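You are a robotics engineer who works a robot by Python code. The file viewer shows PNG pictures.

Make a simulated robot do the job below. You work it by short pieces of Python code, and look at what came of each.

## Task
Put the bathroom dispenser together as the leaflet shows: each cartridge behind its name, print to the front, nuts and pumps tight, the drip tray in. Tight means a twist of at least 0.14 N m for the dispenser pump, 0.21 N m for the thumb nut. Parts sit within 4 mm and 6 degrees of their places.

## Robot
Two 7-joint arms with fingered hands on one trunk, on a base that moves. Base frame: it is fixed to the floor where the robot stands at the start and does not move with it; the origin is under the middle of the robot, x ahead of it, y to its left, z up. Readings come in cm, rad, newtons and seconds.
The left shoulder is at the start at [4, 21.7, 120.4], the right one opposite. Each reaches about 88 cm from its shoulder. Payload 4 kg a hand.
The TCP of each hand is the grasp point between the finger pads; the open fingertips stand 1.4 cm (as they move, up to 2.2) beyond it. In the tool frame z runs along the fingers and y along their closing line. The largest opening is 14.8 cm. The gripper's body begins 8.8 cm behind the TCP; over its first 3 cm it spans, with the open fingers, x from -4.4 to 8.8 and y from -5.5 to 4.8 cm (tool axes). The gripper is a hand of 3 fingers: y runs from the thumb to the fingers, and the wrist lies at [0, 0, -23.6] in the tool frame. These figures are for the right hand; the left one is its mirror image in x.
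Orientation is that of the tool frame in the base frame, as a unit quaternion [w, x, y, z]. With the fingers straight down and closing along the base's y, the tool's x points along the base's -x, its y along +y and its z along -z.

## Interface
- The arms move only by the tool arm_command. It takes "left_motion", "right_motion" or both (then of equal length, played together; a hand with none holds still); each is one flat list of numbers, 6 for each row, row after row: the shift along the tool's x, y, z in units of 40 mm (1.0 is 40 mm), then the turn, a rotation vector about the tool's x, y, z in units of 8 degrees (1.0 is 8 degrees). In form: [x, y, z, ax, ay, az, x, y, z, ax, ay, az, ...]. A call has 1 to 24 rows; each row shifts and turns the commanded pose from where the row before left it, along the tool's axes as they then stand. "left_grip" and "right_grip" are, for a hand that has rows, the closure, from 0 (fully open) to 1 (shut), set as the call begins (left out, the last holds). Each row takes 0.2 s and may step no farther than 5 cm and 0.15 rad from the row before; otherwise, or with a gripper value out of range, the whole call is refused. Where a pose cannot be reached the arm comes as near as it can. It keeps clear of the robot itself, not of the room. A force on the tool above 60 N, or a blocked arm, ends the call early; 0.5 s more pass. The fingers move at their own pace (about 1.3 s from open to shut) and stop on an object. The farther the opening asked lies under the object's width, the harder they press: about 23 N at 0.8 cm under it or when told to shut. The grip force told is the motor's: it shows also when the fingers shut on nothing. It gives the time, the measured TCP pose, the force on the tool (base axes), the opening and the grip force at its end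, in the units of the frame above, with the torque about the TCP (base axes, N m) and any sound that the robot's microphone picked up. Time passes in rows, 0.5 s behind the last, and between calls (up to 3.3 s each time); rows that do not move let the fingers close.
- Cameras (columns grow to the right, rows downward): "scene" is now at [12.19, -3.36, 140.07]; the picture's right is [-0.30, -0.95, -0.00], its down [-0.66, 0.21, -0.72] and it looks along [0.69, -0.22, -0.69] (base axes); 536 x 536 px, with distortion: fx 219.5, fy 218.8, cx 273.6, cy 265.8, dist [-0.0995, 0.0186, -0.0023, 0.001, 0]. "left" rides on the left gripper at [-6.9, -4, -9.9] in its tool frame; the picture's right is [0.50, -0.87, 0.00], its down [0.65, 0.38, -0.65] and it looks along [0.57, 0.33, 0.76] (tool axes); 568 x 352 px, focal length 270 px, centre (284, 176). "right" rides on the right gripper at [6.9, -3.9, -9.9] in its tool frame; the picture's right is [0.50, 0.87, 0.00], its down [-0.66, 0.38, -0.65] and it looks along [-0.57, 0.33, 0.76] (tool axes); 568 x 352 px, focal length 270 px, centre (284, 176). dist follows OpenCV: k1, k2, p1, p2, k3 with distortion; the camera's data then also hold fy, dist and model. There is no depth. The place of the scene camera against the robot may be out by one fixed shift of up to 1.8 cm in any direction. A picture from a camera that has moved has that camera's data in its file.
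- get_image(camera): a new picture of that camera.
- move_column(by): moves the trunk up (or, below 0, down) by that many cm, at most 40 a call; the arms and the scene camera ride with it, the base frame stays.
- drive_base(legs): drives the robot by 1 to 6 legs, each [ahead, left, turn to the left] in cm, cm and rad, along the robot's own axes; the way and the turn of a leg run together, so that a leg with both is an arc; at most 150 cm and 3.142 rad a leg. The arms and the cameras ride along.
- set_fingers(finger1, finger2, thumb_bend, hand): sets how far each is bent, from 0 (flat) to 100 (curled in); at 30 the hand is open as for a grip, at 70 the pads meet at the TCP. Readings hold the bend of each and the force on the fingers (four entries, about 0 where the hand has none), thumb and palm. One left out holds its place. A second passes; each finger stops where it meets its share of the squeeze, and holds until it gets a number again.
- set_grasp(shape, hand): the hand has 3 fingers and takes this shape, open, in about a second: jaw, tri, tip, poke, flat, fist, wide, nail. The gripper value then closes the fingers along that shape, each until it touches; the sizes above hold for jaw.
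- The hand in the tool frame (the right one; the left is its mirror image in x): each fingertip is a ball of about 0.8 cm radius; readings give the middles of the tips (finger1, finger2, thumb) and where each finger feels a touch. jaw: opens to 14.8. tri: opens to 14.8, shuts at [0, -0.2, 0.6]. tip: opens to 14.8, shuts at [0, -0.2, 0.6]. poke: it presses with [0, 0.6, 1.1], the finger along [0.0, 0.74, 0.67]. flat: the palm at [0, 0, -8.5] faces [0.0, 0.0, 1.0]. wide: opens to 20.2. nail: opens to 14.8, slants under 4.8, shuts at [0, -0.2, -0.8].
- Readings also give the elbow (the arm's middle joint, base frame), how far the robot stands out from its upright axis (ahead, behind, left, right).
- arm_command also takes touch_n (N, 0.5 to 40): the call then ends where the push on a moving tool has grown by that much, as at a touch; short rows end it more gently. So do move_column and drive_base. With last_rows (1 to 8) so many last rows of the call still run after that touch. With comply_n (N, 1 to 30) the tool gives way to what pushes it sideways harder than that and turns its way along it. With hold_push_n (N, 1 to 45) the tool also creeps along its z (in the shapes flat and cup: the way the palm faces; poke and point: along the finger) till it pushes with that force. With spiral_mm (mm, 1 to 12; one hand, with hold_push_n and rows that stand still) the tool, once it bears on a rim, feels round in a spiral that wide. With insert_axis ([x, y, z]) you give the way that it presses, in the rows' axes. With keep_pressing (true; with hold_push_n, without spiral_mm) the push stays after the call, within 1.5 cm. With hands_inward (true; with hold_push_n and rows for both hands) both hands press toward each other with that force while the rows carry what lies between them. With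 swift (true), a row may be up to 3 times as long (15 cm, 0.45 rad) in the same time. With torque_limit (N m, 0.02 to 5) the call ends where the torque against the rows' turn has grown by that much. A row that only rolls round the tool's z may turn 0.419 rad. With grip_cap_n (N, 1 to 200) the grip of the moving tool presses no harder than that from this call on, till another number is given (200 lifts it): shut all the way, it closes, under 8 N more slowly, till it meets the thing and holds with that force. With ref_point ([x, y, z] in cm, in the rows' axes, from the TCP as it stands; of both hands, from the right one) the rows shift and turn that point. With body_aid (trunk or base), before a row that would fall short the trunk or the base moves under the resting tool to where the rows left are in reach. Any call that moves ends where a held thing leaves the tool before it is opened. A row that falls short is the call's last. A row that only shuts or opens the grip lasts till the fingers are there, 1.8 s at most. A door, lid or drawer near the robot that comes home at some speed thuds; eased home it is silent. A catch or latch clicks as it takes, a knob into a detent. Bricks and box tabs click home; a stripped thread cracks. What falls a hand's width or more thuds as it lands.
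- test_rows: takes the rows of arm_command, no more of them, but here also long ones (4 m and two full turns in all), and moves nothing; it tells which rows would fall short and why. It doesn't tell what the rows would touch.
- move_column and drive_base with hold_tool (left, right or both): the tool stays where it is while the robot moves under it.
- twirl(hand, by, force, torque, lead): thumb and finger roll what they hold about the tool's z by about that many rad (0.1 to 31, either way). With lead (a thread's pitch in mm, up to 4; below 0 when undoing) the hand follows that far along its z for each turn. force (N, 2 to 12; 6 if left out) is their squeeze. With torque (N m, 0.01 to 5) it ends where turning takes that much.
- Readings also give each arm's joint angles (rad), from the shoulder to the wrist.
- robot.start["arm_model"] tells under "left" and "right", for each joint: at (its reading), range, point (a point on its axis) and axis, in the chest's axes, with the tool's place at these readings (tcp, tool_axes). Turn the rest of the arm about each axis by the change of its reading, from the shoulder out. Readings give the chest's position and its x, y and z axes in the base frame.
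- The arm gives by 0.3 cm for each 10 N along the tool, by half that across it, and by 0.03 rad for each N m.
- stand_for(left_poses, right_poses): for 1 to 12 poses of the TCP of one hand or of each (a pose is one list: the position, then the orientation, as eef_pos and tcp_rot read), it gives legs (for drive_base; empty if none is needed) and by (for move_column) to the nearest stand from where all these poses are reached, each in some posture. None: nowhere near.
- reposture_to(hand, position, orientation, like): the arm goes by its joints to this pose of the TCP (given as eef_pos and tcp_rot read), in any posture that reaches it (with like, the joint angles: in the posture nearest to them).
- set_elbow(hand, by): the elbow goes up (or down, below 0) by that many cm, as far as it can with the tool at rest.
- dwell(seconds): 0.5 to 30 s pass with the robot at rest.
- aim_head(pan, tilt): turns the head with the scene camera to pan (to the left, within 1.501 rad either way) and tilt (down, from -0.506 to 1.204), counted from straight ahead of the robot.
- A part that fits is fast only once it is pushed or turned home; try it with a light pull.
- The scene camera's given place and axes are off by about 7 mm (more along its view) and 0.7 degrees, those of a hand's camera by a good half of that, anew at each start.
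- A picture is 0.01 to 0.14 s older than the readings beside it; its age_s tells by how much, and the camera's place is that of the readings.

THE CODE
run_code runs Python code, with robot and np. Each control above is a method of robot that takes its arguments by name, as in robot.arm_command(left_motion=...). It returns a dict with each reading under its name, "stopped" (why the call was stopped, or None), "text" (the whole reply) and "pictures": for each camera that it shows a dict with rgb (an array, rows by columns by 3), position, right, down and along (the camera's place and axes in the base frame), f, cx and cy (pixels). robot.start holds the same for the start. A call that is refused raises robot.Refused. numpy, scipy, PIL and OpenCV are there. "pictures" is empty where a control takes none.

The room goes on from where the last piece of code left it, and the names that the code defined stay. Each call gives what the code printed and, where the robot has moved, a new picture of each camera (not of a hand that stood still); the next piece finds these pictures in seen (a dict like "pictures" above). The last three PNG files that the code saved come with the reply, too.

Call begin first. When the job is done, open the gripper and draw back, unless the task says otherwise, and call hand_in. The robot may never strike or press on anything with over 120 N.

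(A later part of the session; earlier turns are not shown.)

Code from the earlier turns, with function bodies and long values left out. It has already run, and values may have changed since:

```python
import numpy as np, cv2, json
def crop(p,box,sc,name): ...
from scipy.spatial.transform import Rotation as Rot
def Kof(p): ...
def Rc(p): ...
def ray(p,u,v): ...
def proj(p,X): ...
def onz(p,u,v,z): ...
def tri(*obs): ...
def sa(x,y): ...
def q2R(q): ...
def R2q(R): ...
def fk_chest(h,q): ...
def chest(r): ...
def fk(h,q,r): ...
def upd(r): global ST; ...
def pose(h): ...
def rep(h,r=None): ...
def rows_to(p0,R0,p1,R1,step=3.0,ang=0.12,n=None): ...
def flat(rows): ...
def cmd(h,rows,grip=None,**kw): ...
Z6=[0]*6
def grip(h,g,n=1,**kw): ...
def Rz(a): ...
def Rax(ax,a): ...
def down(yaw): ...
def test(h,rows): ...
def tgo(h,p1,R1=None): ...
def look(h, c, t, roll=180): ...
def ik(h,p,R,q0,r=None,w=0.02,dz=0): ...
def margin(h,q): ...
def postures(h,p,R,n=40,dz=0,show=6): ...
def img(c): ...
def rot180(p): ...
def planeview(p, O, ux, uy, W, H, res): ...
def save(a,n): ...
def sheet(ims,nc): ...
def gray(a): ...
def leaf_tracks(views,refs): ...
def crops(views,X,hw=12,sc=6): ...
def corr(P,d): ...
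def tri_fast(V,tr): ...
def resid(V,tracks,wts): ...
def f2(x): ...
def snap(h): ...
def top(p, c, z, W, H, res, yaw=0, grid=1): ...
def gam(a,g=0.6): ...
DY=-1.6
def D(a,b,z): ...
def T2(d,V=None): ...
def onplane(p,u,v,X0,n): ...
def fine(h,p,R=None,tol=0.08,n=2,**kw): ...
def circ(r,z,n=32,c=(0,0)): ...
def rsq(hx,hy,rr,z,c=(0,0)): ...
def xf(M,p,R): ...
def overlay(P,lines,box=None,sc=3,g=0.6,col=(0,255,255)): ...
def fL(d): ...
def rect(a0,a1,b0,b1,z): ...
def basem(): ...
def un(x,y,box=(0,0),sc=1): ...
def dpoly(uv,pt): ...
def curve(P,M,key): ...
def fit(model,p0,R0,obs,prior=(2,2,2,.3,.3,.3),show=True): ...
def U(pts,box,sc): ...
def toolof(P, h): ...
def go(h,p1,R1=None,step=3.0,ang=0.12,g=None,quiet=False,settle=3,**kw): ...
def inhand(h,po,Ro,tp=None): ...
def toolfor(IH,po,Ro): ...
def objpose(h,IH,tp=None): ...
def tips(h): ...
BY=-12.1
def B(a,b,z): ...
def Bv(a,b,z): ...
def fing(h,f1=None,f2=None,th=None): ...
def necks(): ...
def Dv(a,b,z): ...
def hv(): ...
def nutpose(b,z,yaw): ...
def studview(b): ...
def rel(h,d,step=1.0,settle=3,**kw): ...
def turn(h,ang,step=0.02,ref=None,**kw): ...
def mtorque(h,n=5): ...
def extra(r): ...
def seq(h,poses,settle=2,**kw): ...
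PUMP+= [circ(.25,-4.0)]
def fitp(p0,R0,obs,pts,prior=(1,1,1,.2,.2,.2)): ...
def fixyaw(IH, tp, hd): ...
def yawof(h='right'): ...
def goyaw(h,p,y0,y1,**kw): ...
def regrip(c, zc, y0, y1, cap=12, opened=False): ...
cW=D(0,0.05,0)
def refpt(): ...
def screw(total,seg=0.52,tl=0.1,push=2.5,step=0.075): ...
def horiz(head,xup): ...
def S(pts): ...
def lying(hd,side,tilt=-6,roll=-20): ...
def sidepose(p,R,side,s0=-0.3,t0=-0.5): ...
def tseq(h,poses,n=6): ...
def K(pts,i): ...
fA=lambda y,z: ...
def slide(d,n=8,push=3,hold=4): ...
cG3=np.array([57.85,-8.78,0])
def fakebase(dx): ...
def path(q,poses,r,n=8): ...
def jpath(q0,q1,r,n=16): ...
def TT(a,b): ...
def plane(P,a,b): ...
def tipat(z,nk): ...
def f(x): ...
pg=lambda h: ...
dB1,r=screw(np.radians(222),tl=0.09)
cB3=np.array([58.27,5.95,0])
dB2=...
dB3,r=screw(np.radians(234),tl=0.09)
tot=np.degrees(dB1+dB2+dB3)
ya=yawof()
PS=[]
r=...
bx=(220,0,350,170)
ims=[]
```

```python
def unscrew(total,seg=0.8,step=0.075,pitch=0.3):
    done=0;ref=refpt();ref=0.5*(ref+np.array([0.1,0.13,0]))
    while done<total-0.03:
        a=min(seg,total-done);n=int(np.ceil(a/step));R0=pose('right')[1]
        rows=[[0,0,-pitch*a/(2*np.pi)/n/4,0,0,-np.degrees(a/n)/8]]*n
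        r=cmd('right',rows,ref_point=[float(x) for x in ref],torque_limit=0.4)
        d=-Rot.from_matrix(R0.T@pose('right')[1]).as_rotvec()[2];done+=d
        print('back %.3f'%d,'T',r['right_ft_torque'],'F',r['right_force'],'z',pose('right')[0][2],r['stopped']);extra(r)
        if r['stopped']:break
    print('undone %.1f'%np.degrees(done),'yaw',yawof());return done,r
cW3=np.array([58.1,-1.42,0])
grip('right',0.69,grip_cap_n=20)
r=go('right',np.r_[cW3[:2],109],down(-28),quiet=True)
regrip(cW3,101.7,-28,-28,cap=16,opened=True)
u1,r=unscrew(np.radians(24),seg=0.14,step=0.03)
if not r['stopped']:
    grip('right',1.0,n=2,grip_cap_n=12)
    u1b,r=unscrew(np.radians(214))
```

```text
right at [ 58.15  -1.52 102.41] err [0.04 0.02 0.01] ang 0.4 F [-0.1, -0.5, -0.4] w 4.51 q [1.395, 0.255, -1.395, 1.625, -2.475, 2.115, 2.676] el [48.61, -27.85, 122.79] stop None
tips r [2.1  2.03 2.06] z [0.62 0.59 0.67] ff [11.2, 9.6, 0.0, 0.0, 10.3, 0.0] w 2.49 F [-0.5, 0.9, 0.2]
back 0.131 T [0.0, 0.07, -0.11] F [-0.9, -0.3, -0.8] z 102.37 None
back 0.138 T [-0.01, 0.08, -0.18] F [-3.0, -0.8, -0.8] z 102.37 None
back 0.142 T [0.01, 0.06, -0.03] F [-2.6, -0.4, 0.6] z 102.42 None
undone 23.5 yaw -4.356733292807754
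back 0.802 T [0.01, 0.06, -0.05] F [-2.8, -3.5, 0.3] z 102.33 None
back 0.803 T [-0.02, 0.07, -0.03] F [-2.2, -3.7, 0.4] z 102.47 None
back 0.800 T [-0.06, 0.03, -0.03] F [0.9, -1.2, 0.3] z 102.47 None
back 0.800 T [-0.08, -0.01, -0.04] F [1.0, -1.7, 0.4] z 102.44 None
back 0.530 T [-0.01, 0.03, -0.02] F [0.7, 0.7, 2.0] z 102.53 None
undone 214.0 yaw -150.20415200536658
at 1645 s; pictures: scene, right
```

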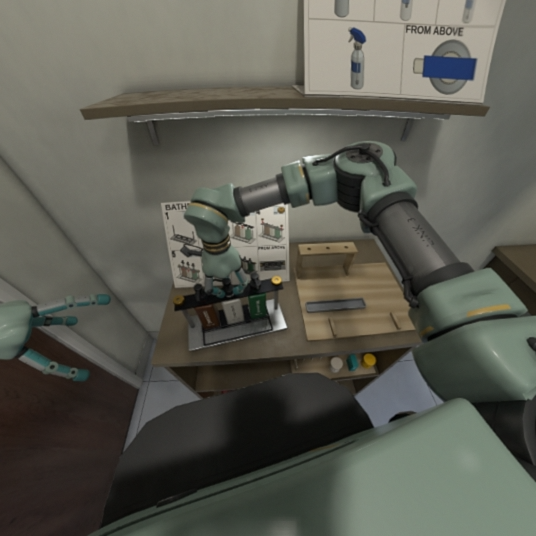

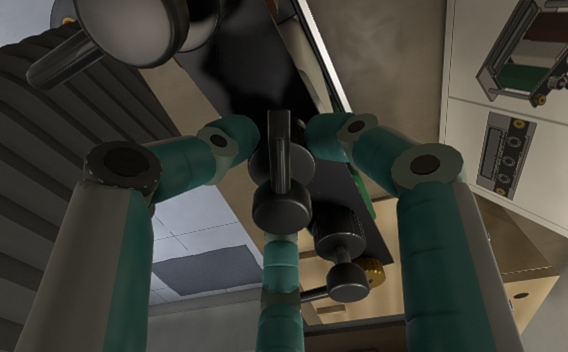

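```python
regrip(cW3,101.9,210,-30)
u2,r=unscrew(np.radians(240))
if not r['stopped']:
    regrip(cW3,102.1,210,-30)
    u3,r=unscrew(np.radians(270))
    r=rel('right',[0,0,1.5],step=0.15,touch_n=3);tips('right')
V5=snap('right');bx=(170,70,370,270)
p,R=pose('right');M=xf(PUMP,p+R@np.array([0.1,0.13,0.55]),Rz(yawof()+330))
save(np.hstack([overlay(V5,M,bx,4),overlay(V5,[],bx,4)]),'a.png')
```

```text
right at [ 58.01  -1.43 108.59] moved [-0.05 -0.04  6.11] F [0.2, 0.8, 0.3] T [0.01, 0.08, 0.04] stop None
right at [ 58.09  -1.45 102.43] err [-0.01  0.09 -0.17] ang 0.2 F [0.0, -0.3, -0.6] w 4.54 q [1.45, 0.262, -1.478, 1.621, -2.349, 2.004, 2.782] el [48.67, -28.08, 124.95] stop None
tips r [2.15 2.08 2.06] z [0.49 0.46 0.61] ff [9.9, 9.5, 0.1, 0.1, 10.9, 0.1] w 2.75 F [-0.3, -0.5, -0.3]
back 0.801 T [0.0, 0.02, -0.07] F [-0.6, -1.6, -0.3] z 102.47 None
back 0.796 T [-0.02, 0.01, -0.04] F [-1.0, -2.2, -0.3] z 102.52 None
back 0.808 T [-0.01, -0.02, -0.03] F [0.0, -2.9, -0.5] z 102.57 None
back 0.799 T [-0.02, 0.02, -0.04] F [0.9, -3.9, 0.8] z 102.62 None
back 0.804 T [0.01, -0.03, -0.05] F [2.0, -1.0, 0.7] z 102.69 None
back 0.172 T [0.01, -0.01, -0.03] F [3.1, -0.8, 0.7] z 102.7 None
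undone 239.5 yaw -150.56651443683327
right at [ 57.96  -1.56 108.71] moved [ 0.09 -0.26  6.15] F [0.0, 0.3, 0.2] T [0.03, -0.01, 0.01] stop None
right at [ 58.14  -1.56 102.83] err [ 0.04 -0.02  0.03] ang 0.3 F [0.9, -0.3, -0.2] w 4.56 q [1.52, 0.269, -1.562, 1.623, -2.232, 1.899, 2.838] el [48.79, -28.38, 127.0] stop None
tips r [2.19 2.23 2.09] z [0.59 0.53 0.56] ff [7.6, 6.2, 0.0, 0.1, 7.2, 0.0] w 2.7 F [-0.2, -0.4, -0.2]
back 0.797 T [-0.04, 0.03, -0.02] F [0.1, -1.0, 0.4] z 102.92 None
back 0.807 T [-0.02, 0.04, -0.02] F [-1.3, -1.7, 1.0] z 102.87 None
back 0.801 T [-0.07, 0.01, -0.02] F [-0.1, -2.8, 0.8] z 102.88 None
back 0.793 T [-0.02, 0.01, -0.01] F [-0.1, -1.7, 1.1] z 102.93 None
back 0.806 T [0.0, -0.04, -0.01] F [-0.4, -0.4, 1.4] z 102.99 None
back 0.705 T [0.0, 0.01, -0.03] F [-0.9, 1.1, 1.1] z 102.96 None
undone 269.8 yaw -119.99860173422393
right at [ 58.11  -1.34 104.37] moved [ 0.07 -0.2   1.41] F [0.7, -0.7, -0.4] T [-0.01, -0.01, 0.01] stop None
tips r [2.04 2.14 1.97] z [0.65 0.49 0.62] ff [9.1, 6.7, 0.0, 0.0, 7.0, 0.0] w 2.75 F [0.7, -0.7, -0.4]
at 1719 s; pictures: scene, right, a.png
```

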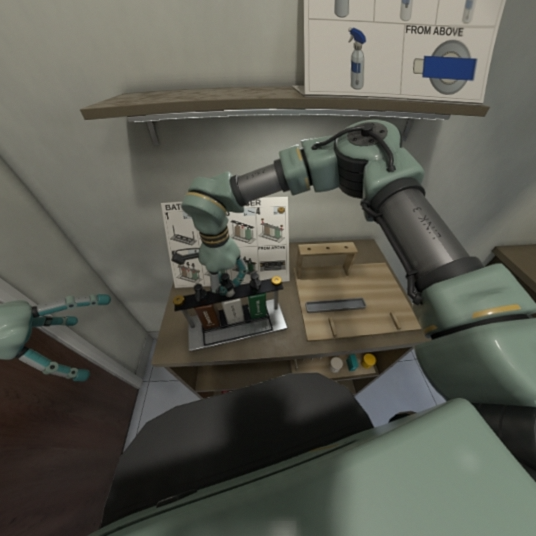

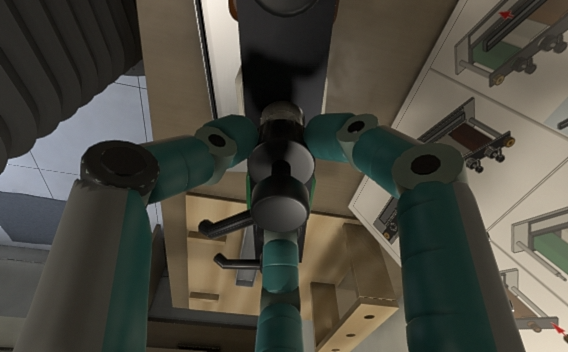

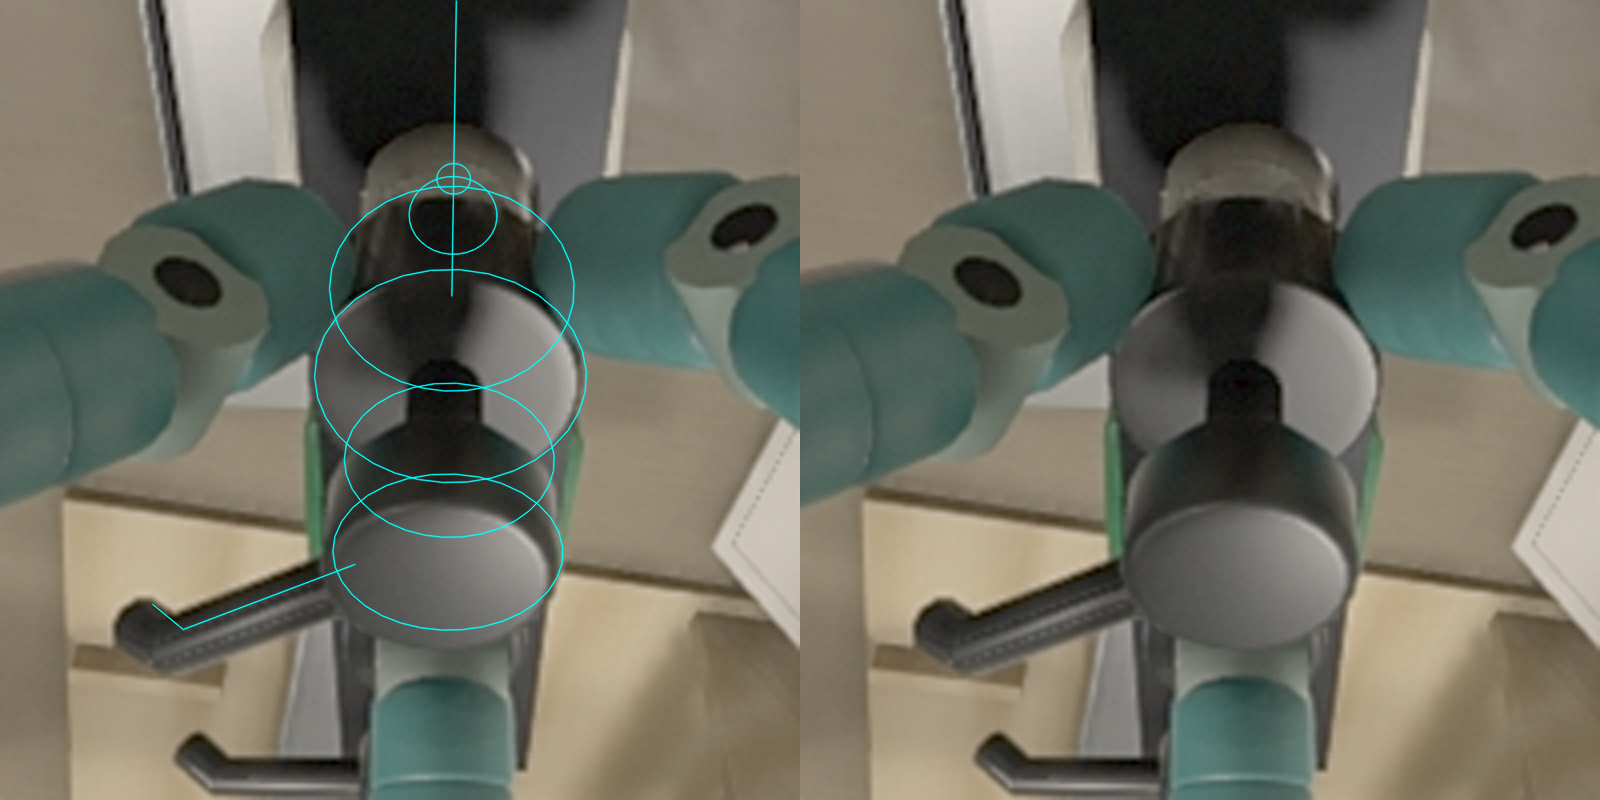

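```python
ref=np.array([0.08,0.09,0]);p,R=pose('right');ax=p+R@ref;print(ax)
r=go('right',np.r_[cW3[:2],104.4]-down(204.5)@ref,down(204.5),ang=0.08)
V5=snap('right')
r=rel('right',[0,0,-1.6],step=0.15,touch_n=2.5)
r=cmd('right',[Z6]*6,hold_push_n=2.5);rep('right')
V6=snap('right')
save(np.hstack([overlay(V5,[],bx,4),overlay(V6,[],bx,4)]),'a.png')
```

```text
[ 58.23  -1.32 104.37]
right at [ 57.98  -1.43 104.37] err [-0.01 -0.06 -0.03] ang 0.4 F [-0.1, 0.7, 0.8] w 2.74 q [1.812, 0.22, -1.937, 1.637, -1.778, 1.478, -1.091] el [48.23, -26.85, 136.38] stop None
right at [ 57.91  -1.4  103.6 ] moved [-0.07  0.03 -0.77] F [-0.7, -0.8, 1.1] T [-0.04, -0.02, 0.01] stop stopped in row 8 (right hand): the force on the tool changed by as much as was asked; the commanded pose now lies on the row's line, as far along as the tool got
  > stopped in row 8 (right hand): the force on the tool changed by as much as was asked; the commanded pose now lies on the row's line, as far along as the tool got
right t 1725.0 pos [57.91, -1.38, 103.66] q [-0.001, 0.977, 0.215, 0.002] F [-0.7, 0.4, 2.5] T [-0.03, 0.01, -0.02] w 2.77 gf 11.9 ff [12.0, 9.3, 0.0, 0.1, 10.3, 0.0] stop: None
at 1725 s; pictures: scene, right, a.png
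```

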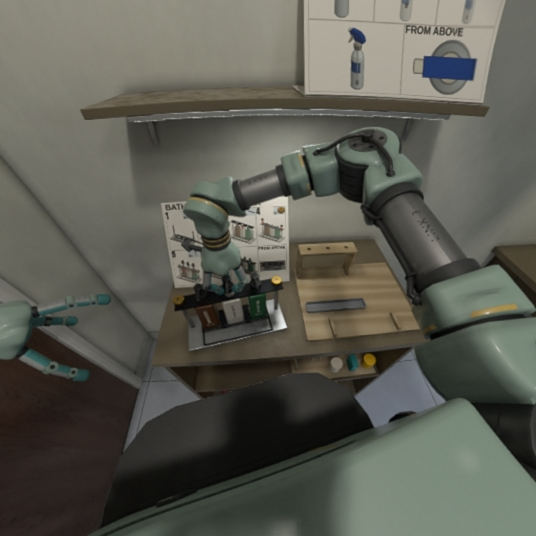

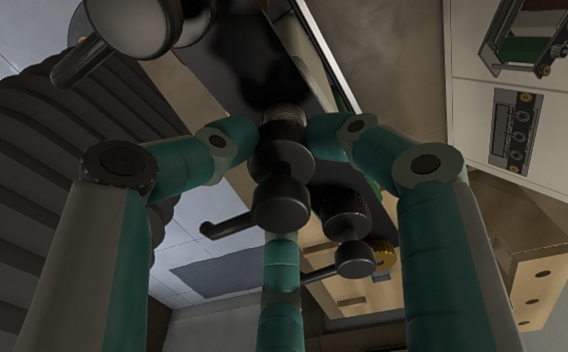

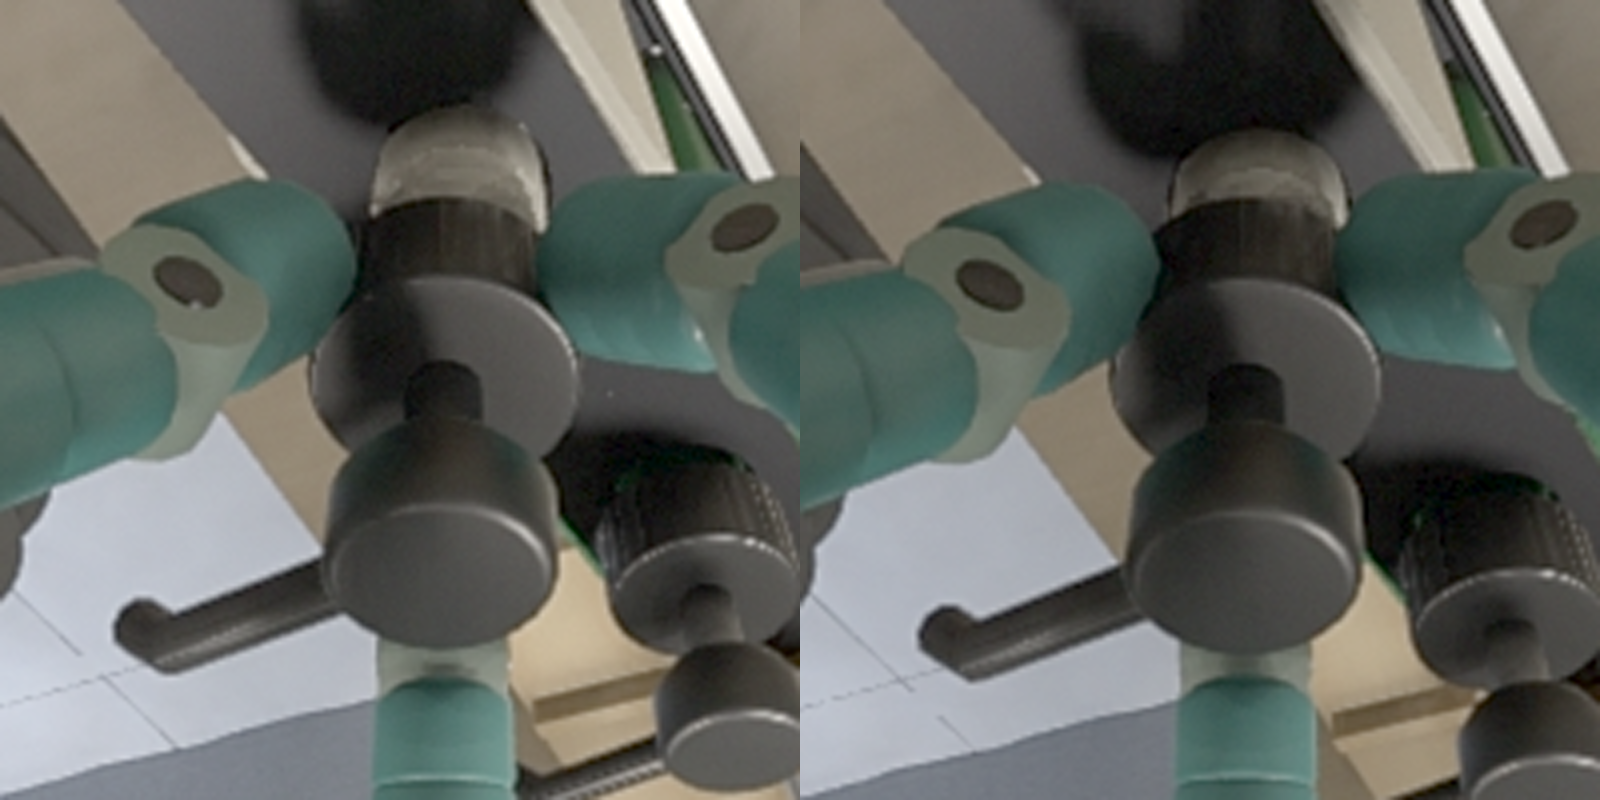

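```python
for i in range(4):
    slide([0.07,0.01],4,2.5,3)
    if pose('right')[0][2]<103.3:break
r=cmd('right',[Z6]*6,hold_push_n=3.5);rep('right')
V6=snap('right')
save(np.hstack([overlay(V5,[],bx,4),overlay(V6,[],bx,4)]),'a.png')
```

```text
[ 58.07  -1.33 103.72] [-0.7, 0.9, 1.7] [0.01, 0.0, 0.0] None
[ 58.18  -1.49 103.66] [0.7, 0.1, 3.0] [0.01, -0.01, -0.03] None
[ 58.2   -1.49 103.48] [0.0, 0.0, -0.2] [-0.01, -0.01, -0.03] None
[ 58.29  -1.46 102.91] [-0.6, 0.7, 4.1] [-0.02, 0.02, -0.03] None
right t 1734.3 pos [58.26, -1.49, 102.91] q [-0.001, 0.977, 0.215, 0.002] F [-0.1, -0.5, 2.6] T [-0.03, 0.01, 0.01] w 2.73 gf 12.2 ff [11.5, 9.6, 0.0, 0.0, 10.7, 0.0] stop: None
at 1734 s; pictures: scene, right, a.png
```

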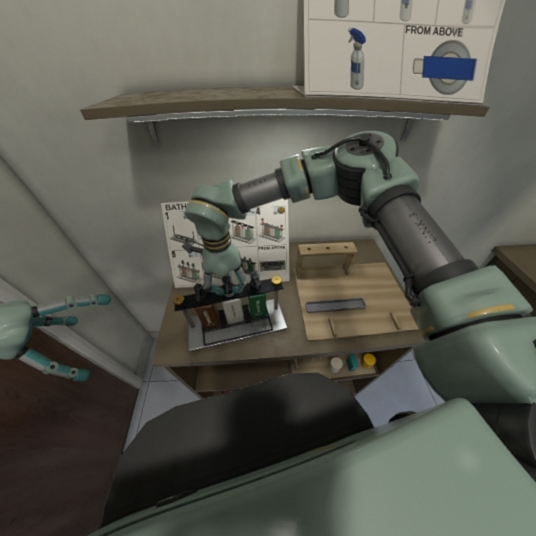

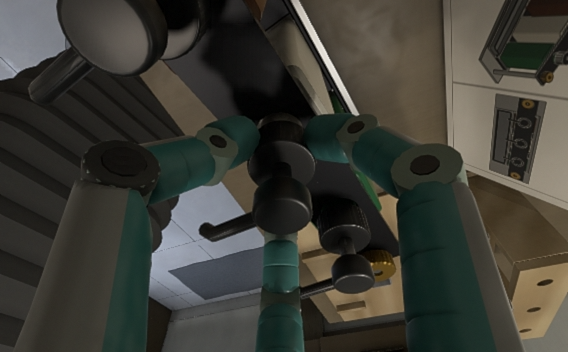

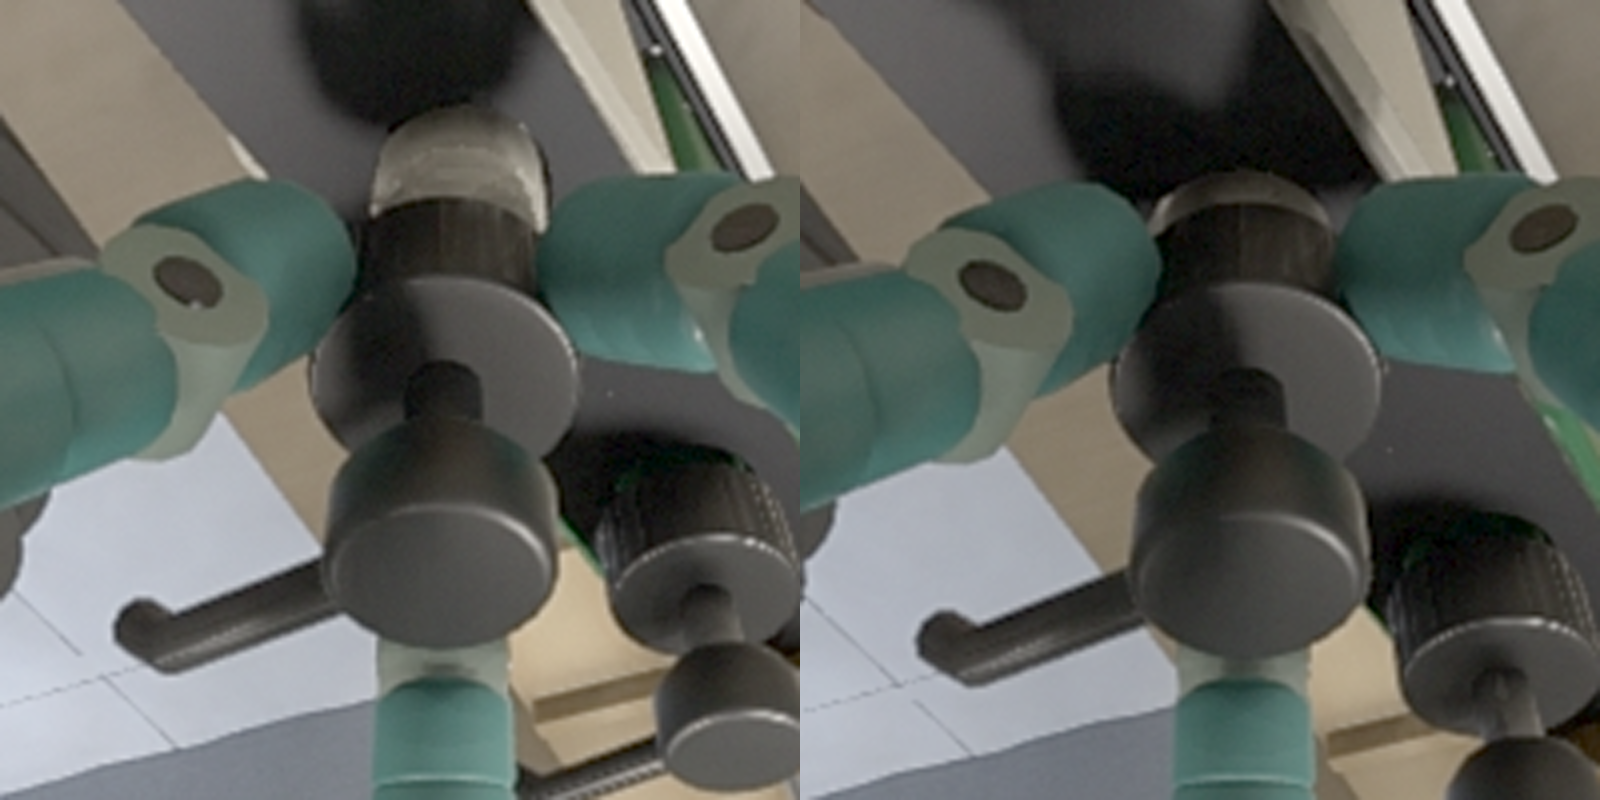

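```python
_refpt=refpt
def refpt(): return 0.3*_refpt()+0.7*np.array([0.08,0.12,0])
cW3=np.array([58.17,-1.42,0])
dW1,r=screw(np.radians(236),tl=0.09)
if not r['stopped']:
    regrip(cW3,102.1,yawof(),208)
    dW2,r=screw(np.radians(240),tl=0.09)
if not r['stopped']:
    regrip(cW3,101.9,yawof(),208)
    dW3,r=screw(np.radians(226),tl=0.09)
    grip('right',1.0,n=3,grip_cap_n=18);tips('right');T1=mtorque('right',3)
```

```text
ref [0.08 0.16 0.  ]
turned 0.523 T [-0.04, 0.0, 0.05] F [-0.7, -0.4, 1.6] ff [10.5, 8.8, 0.0, 0.0, 8.7, 0.0] z 102.91 stop None
turned 0.521 T [0.0, -0.01, 0.01] F [-0.6, 0.2, 3.2] ff [11.5, 10.0, 0.0, 0.0, 9.6, 0.1] z 102.88 stop None
turned 0.516 T [-0.01, 0.03, 0.04] F [-2.6, -1.6, 1.5] ff [12.5, 11.2, 0.1, 0.0, 8.6, 0.0] z 102.86 stop None
turned 0.521 T [-0.04, 0.02, 0.03] F [-3.0, -1.4, 2.2] ff [13.6, 10.5, 0.0, 0.0, 8.5, 0.0] z 102.71 stop None
turned 0.519 T [0.01, 0.04, 0.03] F [-3.8, -0.4, 1.7] ff [14.0, 10.2, 0.0, 0.0, 8.4, 0.0] z 102.78 stop None
turned 0.522 T [-0.03, 0.09, 0.04] F [-3.7, 1.7, 1.3] ff [14.0, 9.9, 0.1, 0.1, 8.6, 0.0] z 102.78 stop None
turned 0.516 T [-0.03, 0.02, 0.04] F [-4.8, 1.9, 1.0] ff [13.6, 9.7, 0.0, 0.0, 8.5, 0.0] z 102.86 stop None
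turned 0.487 T [0.04, 0.03, 0.01] F [-3.5, 2.3, 1.1] ff [12.9, 8.9, 0.0, 0.0, 8.8, 0.0] z 102.82 stop None
total turned 236.4 deg yaw -31.57599941532692
right at [ 58.4   -1.65 108.75] moved [ 0.17 -0.09  6.13] F [0.9, -0.4, 0.2] T [-0.04, -0.01, -0.02] stop None
right at [ 58.05  -1.51 102.64] err [-0.02 -0.15 -0.16] ang 0.3 F [-0.6, 0.1, -0.2] w 4.63 q [1.765, 0.222, -1.927, 1.623, -1.822, 1.482, -1.147] el [48.36, -26.97, 134.89] stop None
tips r [1.89 2.24 2.09] z [0.54 0.47 0.53] ff [7.7, 6.3, 0.1, 0.0, 7.6, 0.0] w 2.87 F [1.2, 0.1, 0.4]
ref [0.01 0.11 0.  ]
turned 0.519 T [0.02, -0.01, 0.01] F [0.9, -0.4, 2.9] ff [9.4, 8.1, 0.1, 0.0, 9.2, 0.1] z 102.53 stop None
turned 0.521 T [-0.02, -0.01, 0.06] F [-0.2, -1.3, 2.2] ff [11.3, 10.1, 0.1, 0.0, 11.9, 0.1] z 102.45 stop None
turned 0.519 T [-0.01, -0.02, 0.03] F [-0.9, -0.8, 1.4] ff [11.5, 9.8, 0.0, 0.1, 12.3, 0.1] z 102.44 stop None
turned 0.520 T [-0.01, 0.03, 0.01] F [-0.9, -0.9, 1.0] ff [11.2, 9.3, 0.1, 0.1, 11.9, 0.1] z 102.4 stop None
turned 0.517 T [0.03, 0.03, 0.01] F [-2.0, 2.1, 1.8] ff [11.2, 11.0, 0.0, 0.0, 11.9, 0.0] z 102.39 stop None
turned 0.524 T [0.0, 0.03, 0.02] F [-2.6, 2.1, 1.3] ff [11.3, 10.8, 0.1, 0.0, 11.5, 0.0] z 102.39 stop None
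turned 0.515 T [0.04, 0.0, 0.01] F [-0.4, 2.2, 1.2] ff [11.6, 9.9, 0.1, 0.0, 11.9, 0.0] z 102.38 stop None
turned 0.520 T [0.03, 0.04, 0.02] F [-1.4, 1.7, 1.5] ff [11.7, 9.7, 0.1, 0.0, 12.4, 0.0] z 102.48 stop None
turned 0.037 T [0.03, -0.02, 0.03] F [-0.8, 3.2, 1.6] ff [11.8, 10.2, 0.0, 0.0, 12.5, 0.0] z 102.46 stop None
total turned 240.3 deg yaw -32.26850600883084
right at [ 58.16  -1.62 108.57] moved [ 0.15 -0.1   6.31] F [-0.4, 0.4, -1.1] T [-0.01, 0.06, 0.0] stop None
right at [ 58.04  -1.35 102.73] err [-0.03  0.01  0.13] ang 0.4 F [0.6, 0.0, 0.8] w 4.59 q [1.754, 0.218, -1.913, 1.616, -1.84, 1.508, -1.155] el [48.79, -26.62, 134.6] stop None
tips r [2.05 2.02 2.14] z [0.58 0.64 0.55] ff [11.2, 11.6, 0.0, 0.0, 9.8, 0.0] w 2.84 F [0.3, -0.7, -0.3]
ref [0.08 0.09 0.  ]
turned 0.517 T [-0.04, -0.01, 0.0] F [-1.0, -1.2, 3.5] ff [11.6, 13.1, 0.0, 0.0, 9.4, 0.0] z 102.52 stop None
turned 0.525 T [-0.02, 0.02, 0.03] F [-1.5, -1.2, 2.9] ff [11.7, 13.2, 0.1, 0.0, 9.0, 0.0] z 102.5 stop None
turned 0.516 T [-0.03, 0.07, 0.06] F [-1.7, -1.7, 1.5] ff [12.2, 13.3, 0.1, 0.0, 8.6, 0.0] z 102.53 stop None
turned 0.522 T [-0.05, 0.08, 0.05] F [-1.6, -1.5, 1.0] ff [13.3, 13.4, 0.0, 0.0, 8.5, 0.0] z 102.49 stop None
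turned 0.523 T [-0.02, 0.02, 0.06] F [-2.8, -1.0, 1.0] ff [13.5, 12.7, 0.1, 0.0, 8.5, 0.0] z 102.5 stop None
turned 0.521 T [-0.01, 0.04, 0.05] F [-1.9, -0.9, 1.9] ff [13.5, 11.8, 0.1, 0.0, 9.5, 0.1] z 102.45 stop None
turned 0.521 T [0.02, 0.02, 0.02] F [-2.8, -0.4, 1.6] ff [13.2, 11.4, 0.0, 0.1, 9.9, 0.1] z 102.31 stop None
turned 0.295 T [0.01, 0.09, 0.09] F [-1.6, 0.4, 1.3] ff [13.0, 11.1, 0.0, 0.1, 9.8, 0.0] z 102.31 stop None
total turned 225.7 deg yaw -17.718670645698154
tips r [2.07 2.07 2.06] z [0.7  0.6  0.48] ff [17.1, 17.6, 0.1, 0.1, 15.5, 0.0] w 2.68 F [-0.5, 1.8, -0.3]
mean T [0.097, 0.013, 0.07] F [-0.43  0.78  0.34]
at 1825 s; pictures: scene, right
```

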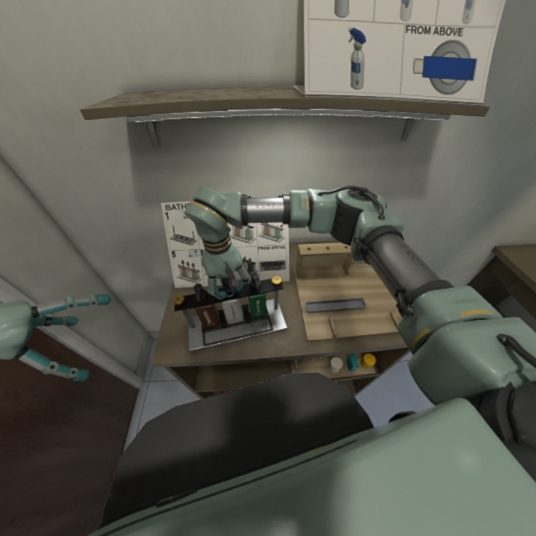

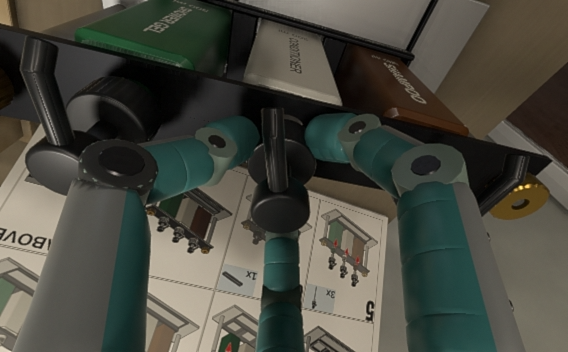

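```python
tot=np.degrees(dW1+dW2+dW3);ya=yawof()
for i in range(9):
    r=turn('right',0.06,0.015,ref=refpt(),torque_limit=0.12,hold_push_n=2)
    T1=mtorque('right',4);print('total %.1f'%(tot+ya-yawof()))
    if T1[2]>0.207 or yawof()<-48: break
grip('right',0.69,grip_cap_n=20)
T0=mtorque('right',3)
rel('right',[0,0,109-pose('right')[0][2]],step=1.0,settle=0,touch_n=4)
grip('right',0.2)
PS=[]
for b in (7.5,0,-7.5):
    r=go('right',D(0,b,110),down(-31.6),quiet=True,settle=4);PS.append(snap('right'))
bx=(220,0,350,170)
save(np.hstack([overlay(P,[],bx,5) for P in PS]),'a.png')
```

```text
turned 0.059 T [0.08, 0.02, 0.06] F [0.2, 0.3, 1.2] ff [17.2, 17.6, 0.0, 0.0, 15.8, 0.0] z 102.28 stop None
mean T [0.052, 0.0, 0.073] F [-0.55  1.22  1.03]
total 705.8
turned 0.059 T [0.03, -0.01, 0.09] F [-0.8, 1.8, 0.6] ff [17.6, 17.0, 0.1, 0.1, 16.3, 0.0] z 102.37 stop None
mean T [0.048, 0.015, 0.103] F [-0.4   1.15  1.18]
total 709.3
turned 0.057 T [0.04, 0.0, 0.13] F [0.6, 0.8, 2.1] ff [16.5, 16.6, 0.1, 0.0, 16.3, 0.0] z 102.37 stop None
mean T [0.058, -0.028, 0.138] F [-0.15  1.42  1.24]
total 712.7
turned 0.060 T [0.01, 0.0, 0.13] F [-0.6, 0.9, 2.4] ff [16.1, 16.3, 0.0, 0.0, 16.8, 0.1] z 102.36 stop None
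mean T [0.065, -0.017, 0.162] F [-1.05  1.17  0.84]
total 716.0
turned 0.060 T [0.06, 0.0, 0.18] F [-1.5, 0.5, 0.5] ff [16.3, 16.4, 0.0, 0.0, 18.0, 0.0] z 102.39 stop None
mean T [0.032, -0.012, 0.188] F [-0.38  1.19  0.88]
total 719.5
turned 0.061 T [0.0, 0.02, 0.22] F [-0.2, 0.6, 3.4] ff [16.2, 16.7, 0.1, 0.0, 18.0, 0.0] z 102.38 stop None
mean T [0.025, -0.032, 0.213] F [-0.51  1.09  3.11]
total 723.0
mean T [0.003, 0.01, -0.003] F [ 0.06  0.01 -0.26]
right at [ 58.06  -1.51 109.08] moved [-0.14  0.03  6.79] F [-0.4, 0.4, 0.3] T [-0.01, -0.01, -0.01] stop None
at 1856 s; pictures: scene, right, a.png
```

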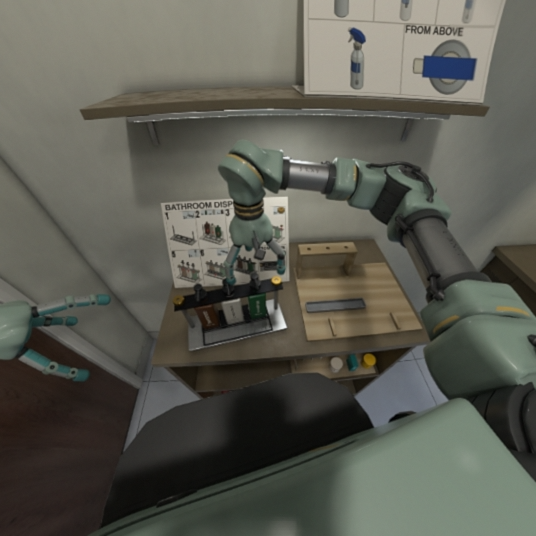

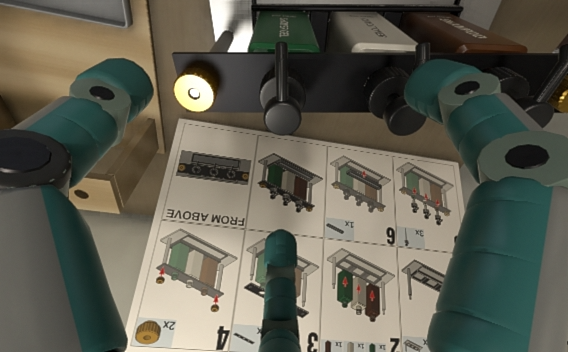

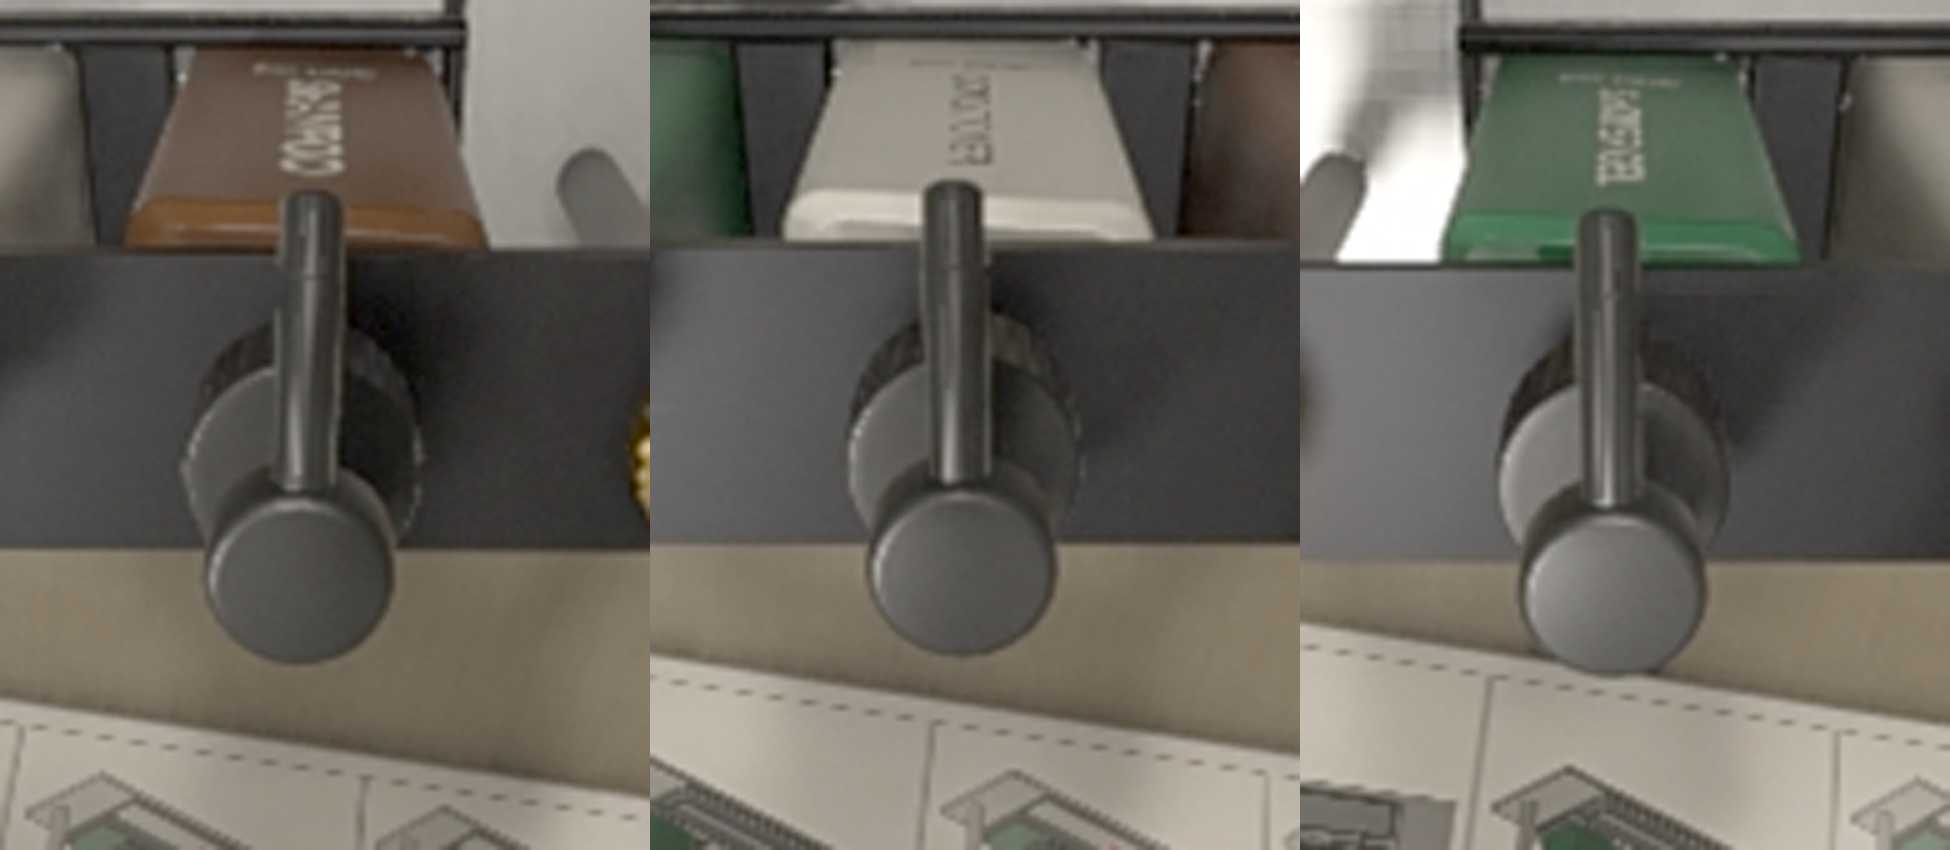

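```python
grip('right',0.0)
r=go('right',D(-14,-2,110),down(-31.6),quiet=True)
Rt=Rz(DY)@Rax(np.array([0,1.,0]),-12)@down(-30)
r=go('right',D(-16,0,99),Rt,step=1.5,touch_n=5);K1=snap('right')
print(Rt[:,2])
save(np.vstack([overlay(K1,basem(),(0,0,568,352),3)]),'a.png')
```

```text
right at [ 42.87  -1.74 103.33] err [ 0.83 -0.73  4.33] ang 5.5 F [1.2, 0.1, -0.3] w 14.79 q [1.255, 0.236, -1.316, 2.276, -2.834, 2.543, 3.035] el [47.11, -27.23, 118.31] stop None
  > right hand out of reach, approached as far as the arm can: row 6 (row 6: joint 5, 7 at its end (1 is at the shoulder); short by 1.5 cm and 0.035 rad)
[ 0.21 -0.01 -0.98]
at 1862 s; pictures: scene, right, a.png
```

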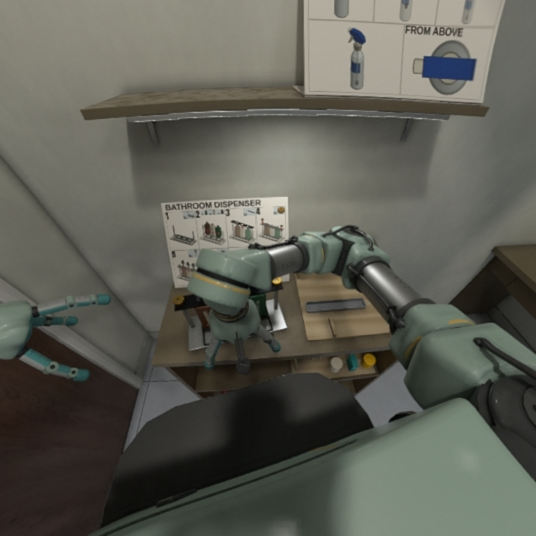

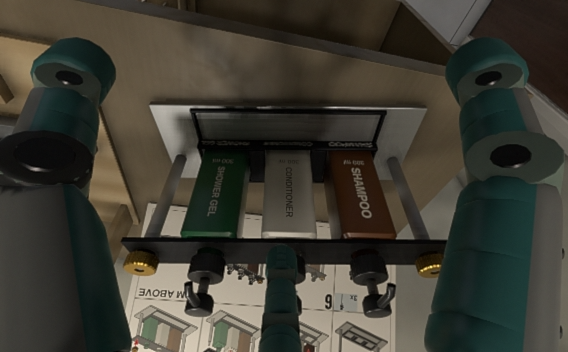

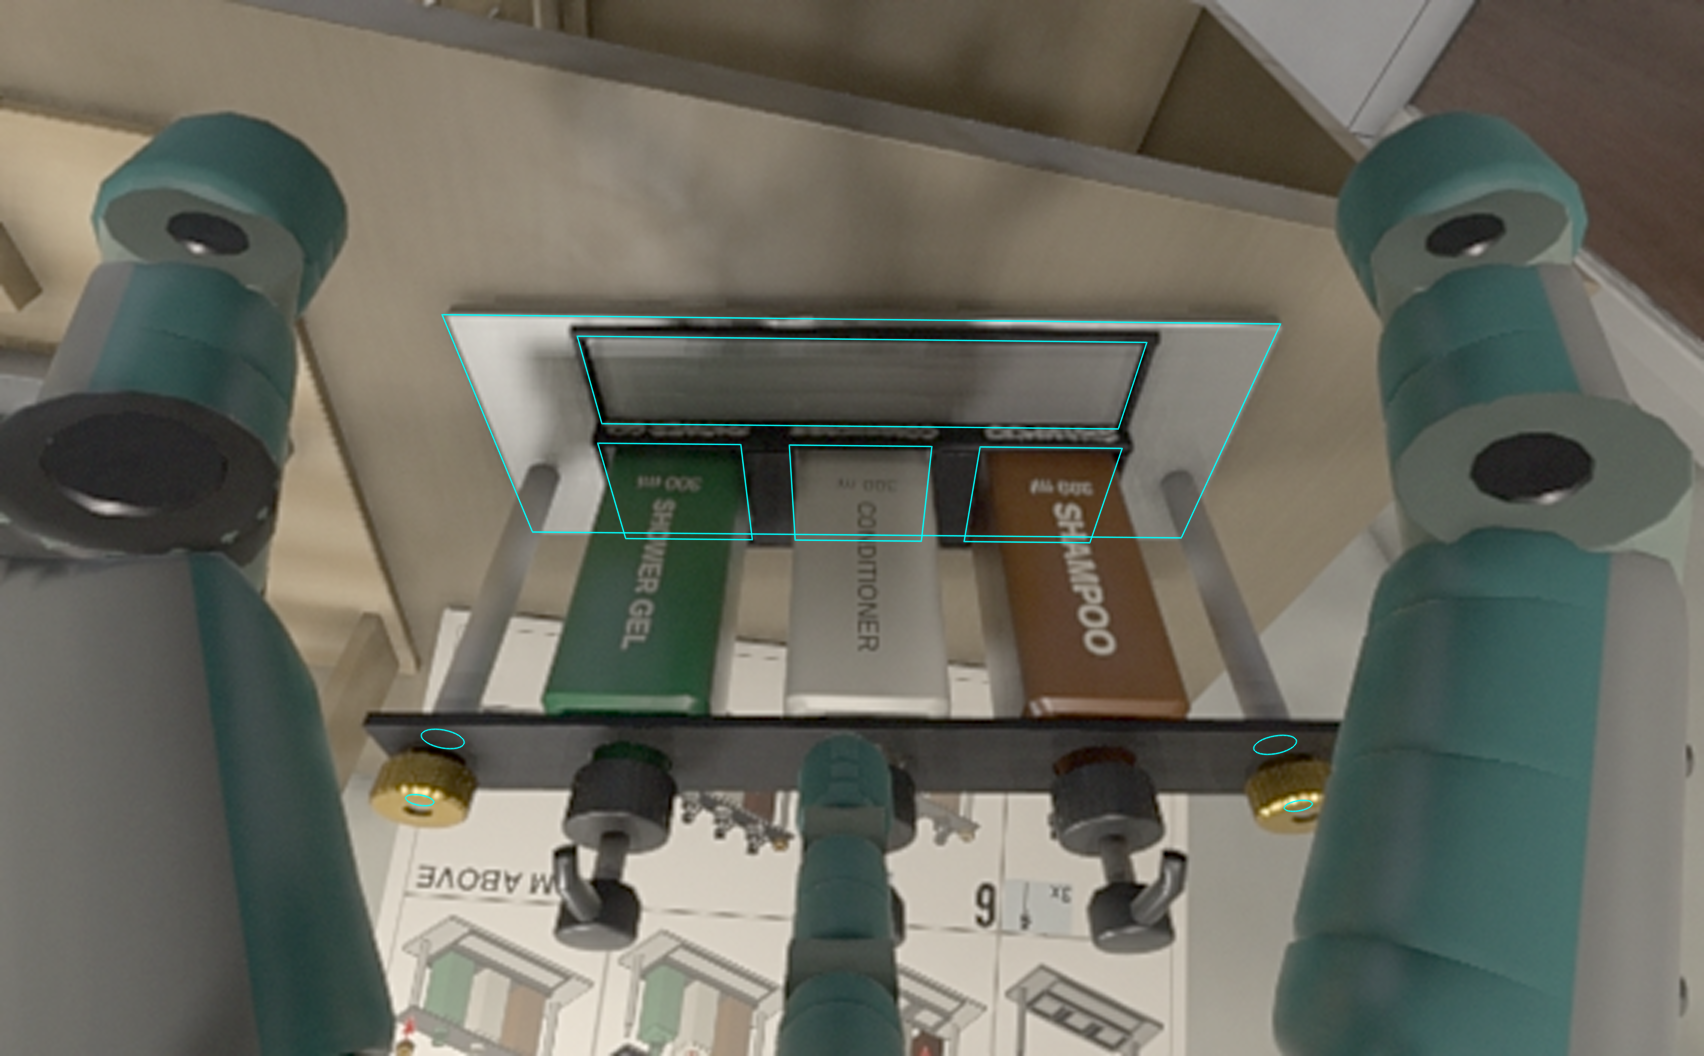

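```python
grip('right',0.5)
r=go('right',[44,-4,110],down(-20),step=1.5,quiet=True)
cT=B(-4.97,4.82,88.7);print(cT)
r=seq('right',[([46,-22,108],down(-20)),(cT+[-4,0,13],down(-42))],settle=4);grip('right',0.0);K2=snap('right')
grip('right',0.5)
r=goyaw('right',cT+[0,0,14],-42,138);r=go('right',cT+[1,0,14],down(138),quiet=True);grip('right',0.1);K3=snap('right');grip('right',0.5)
r=goyaw('right',cT+[0,0,14],138,258);r=go('right',cT+[0,4,12],down(258));K4=snap('right')
save(sheet([cv2.resize(gam(P['rgb'],0.6),None,fx=2,fy=2,interpolation=cv2.INTER_CUBIC) for P in (K2,K3,K4)],1),'a.png')
```

```text
[ 52.53 -34.13  88.7 ]
right at [ 48.6  -34.01 101.71] err [0.07 0.12 0.01] ang 0.2 F [0.3, 0.1, -0.2] T [0.02, -0.03, 0.03] q [1.07, 1.147, -1.056, 2.114, -2.45, 2.122, 2.475] stop None
right at [ 52.49 -30.19 100.81] err [-0.04 -0.06  0.11] ang 0.4 F [-0.8, 0.4, -0.2] w 7.35 q [1.625, 1.023, -1.794, 2.004, -2.133, 1.679, -2.456] el [34.24, -51.28, 129.54] stop None
at 1890 s; pictures: scene, right
```

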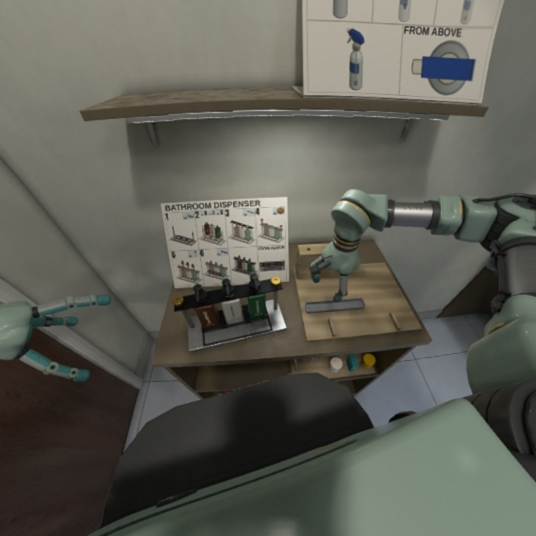

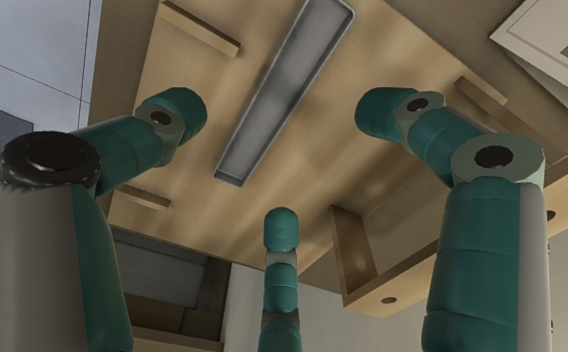

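```python
def rr(w,l,z): return np.array([[-w/2,-l/2,z],[w/2,-l/2,z],[w/2,l/2,z],[-w/2,l/2,z],[-w/2,-l/2,z]])
TRAY=[rr(3.7,19.8,1.4),rr(3.2,19.3,1.4),rr(3.7,19.8,0)]
pT=B(-4.97,4.82,87.25);RT=Rz(BY)
M=xf(TRAY[:1],pT,RT)
a=overlay(K2,M,(84,20,484,170),4);b=overlay(K3,M,(84,0,484,150),4)
c=overlay(K4,M,(184,0,384,200),4);d=overlay(K4,[],(184,0,384,200),4)
save(np.vstack([a,b]),'a.png');save(np.hstack([c,d]),'b.png')
```

```text
at 1890 s; pictures: a.png, b.png
```

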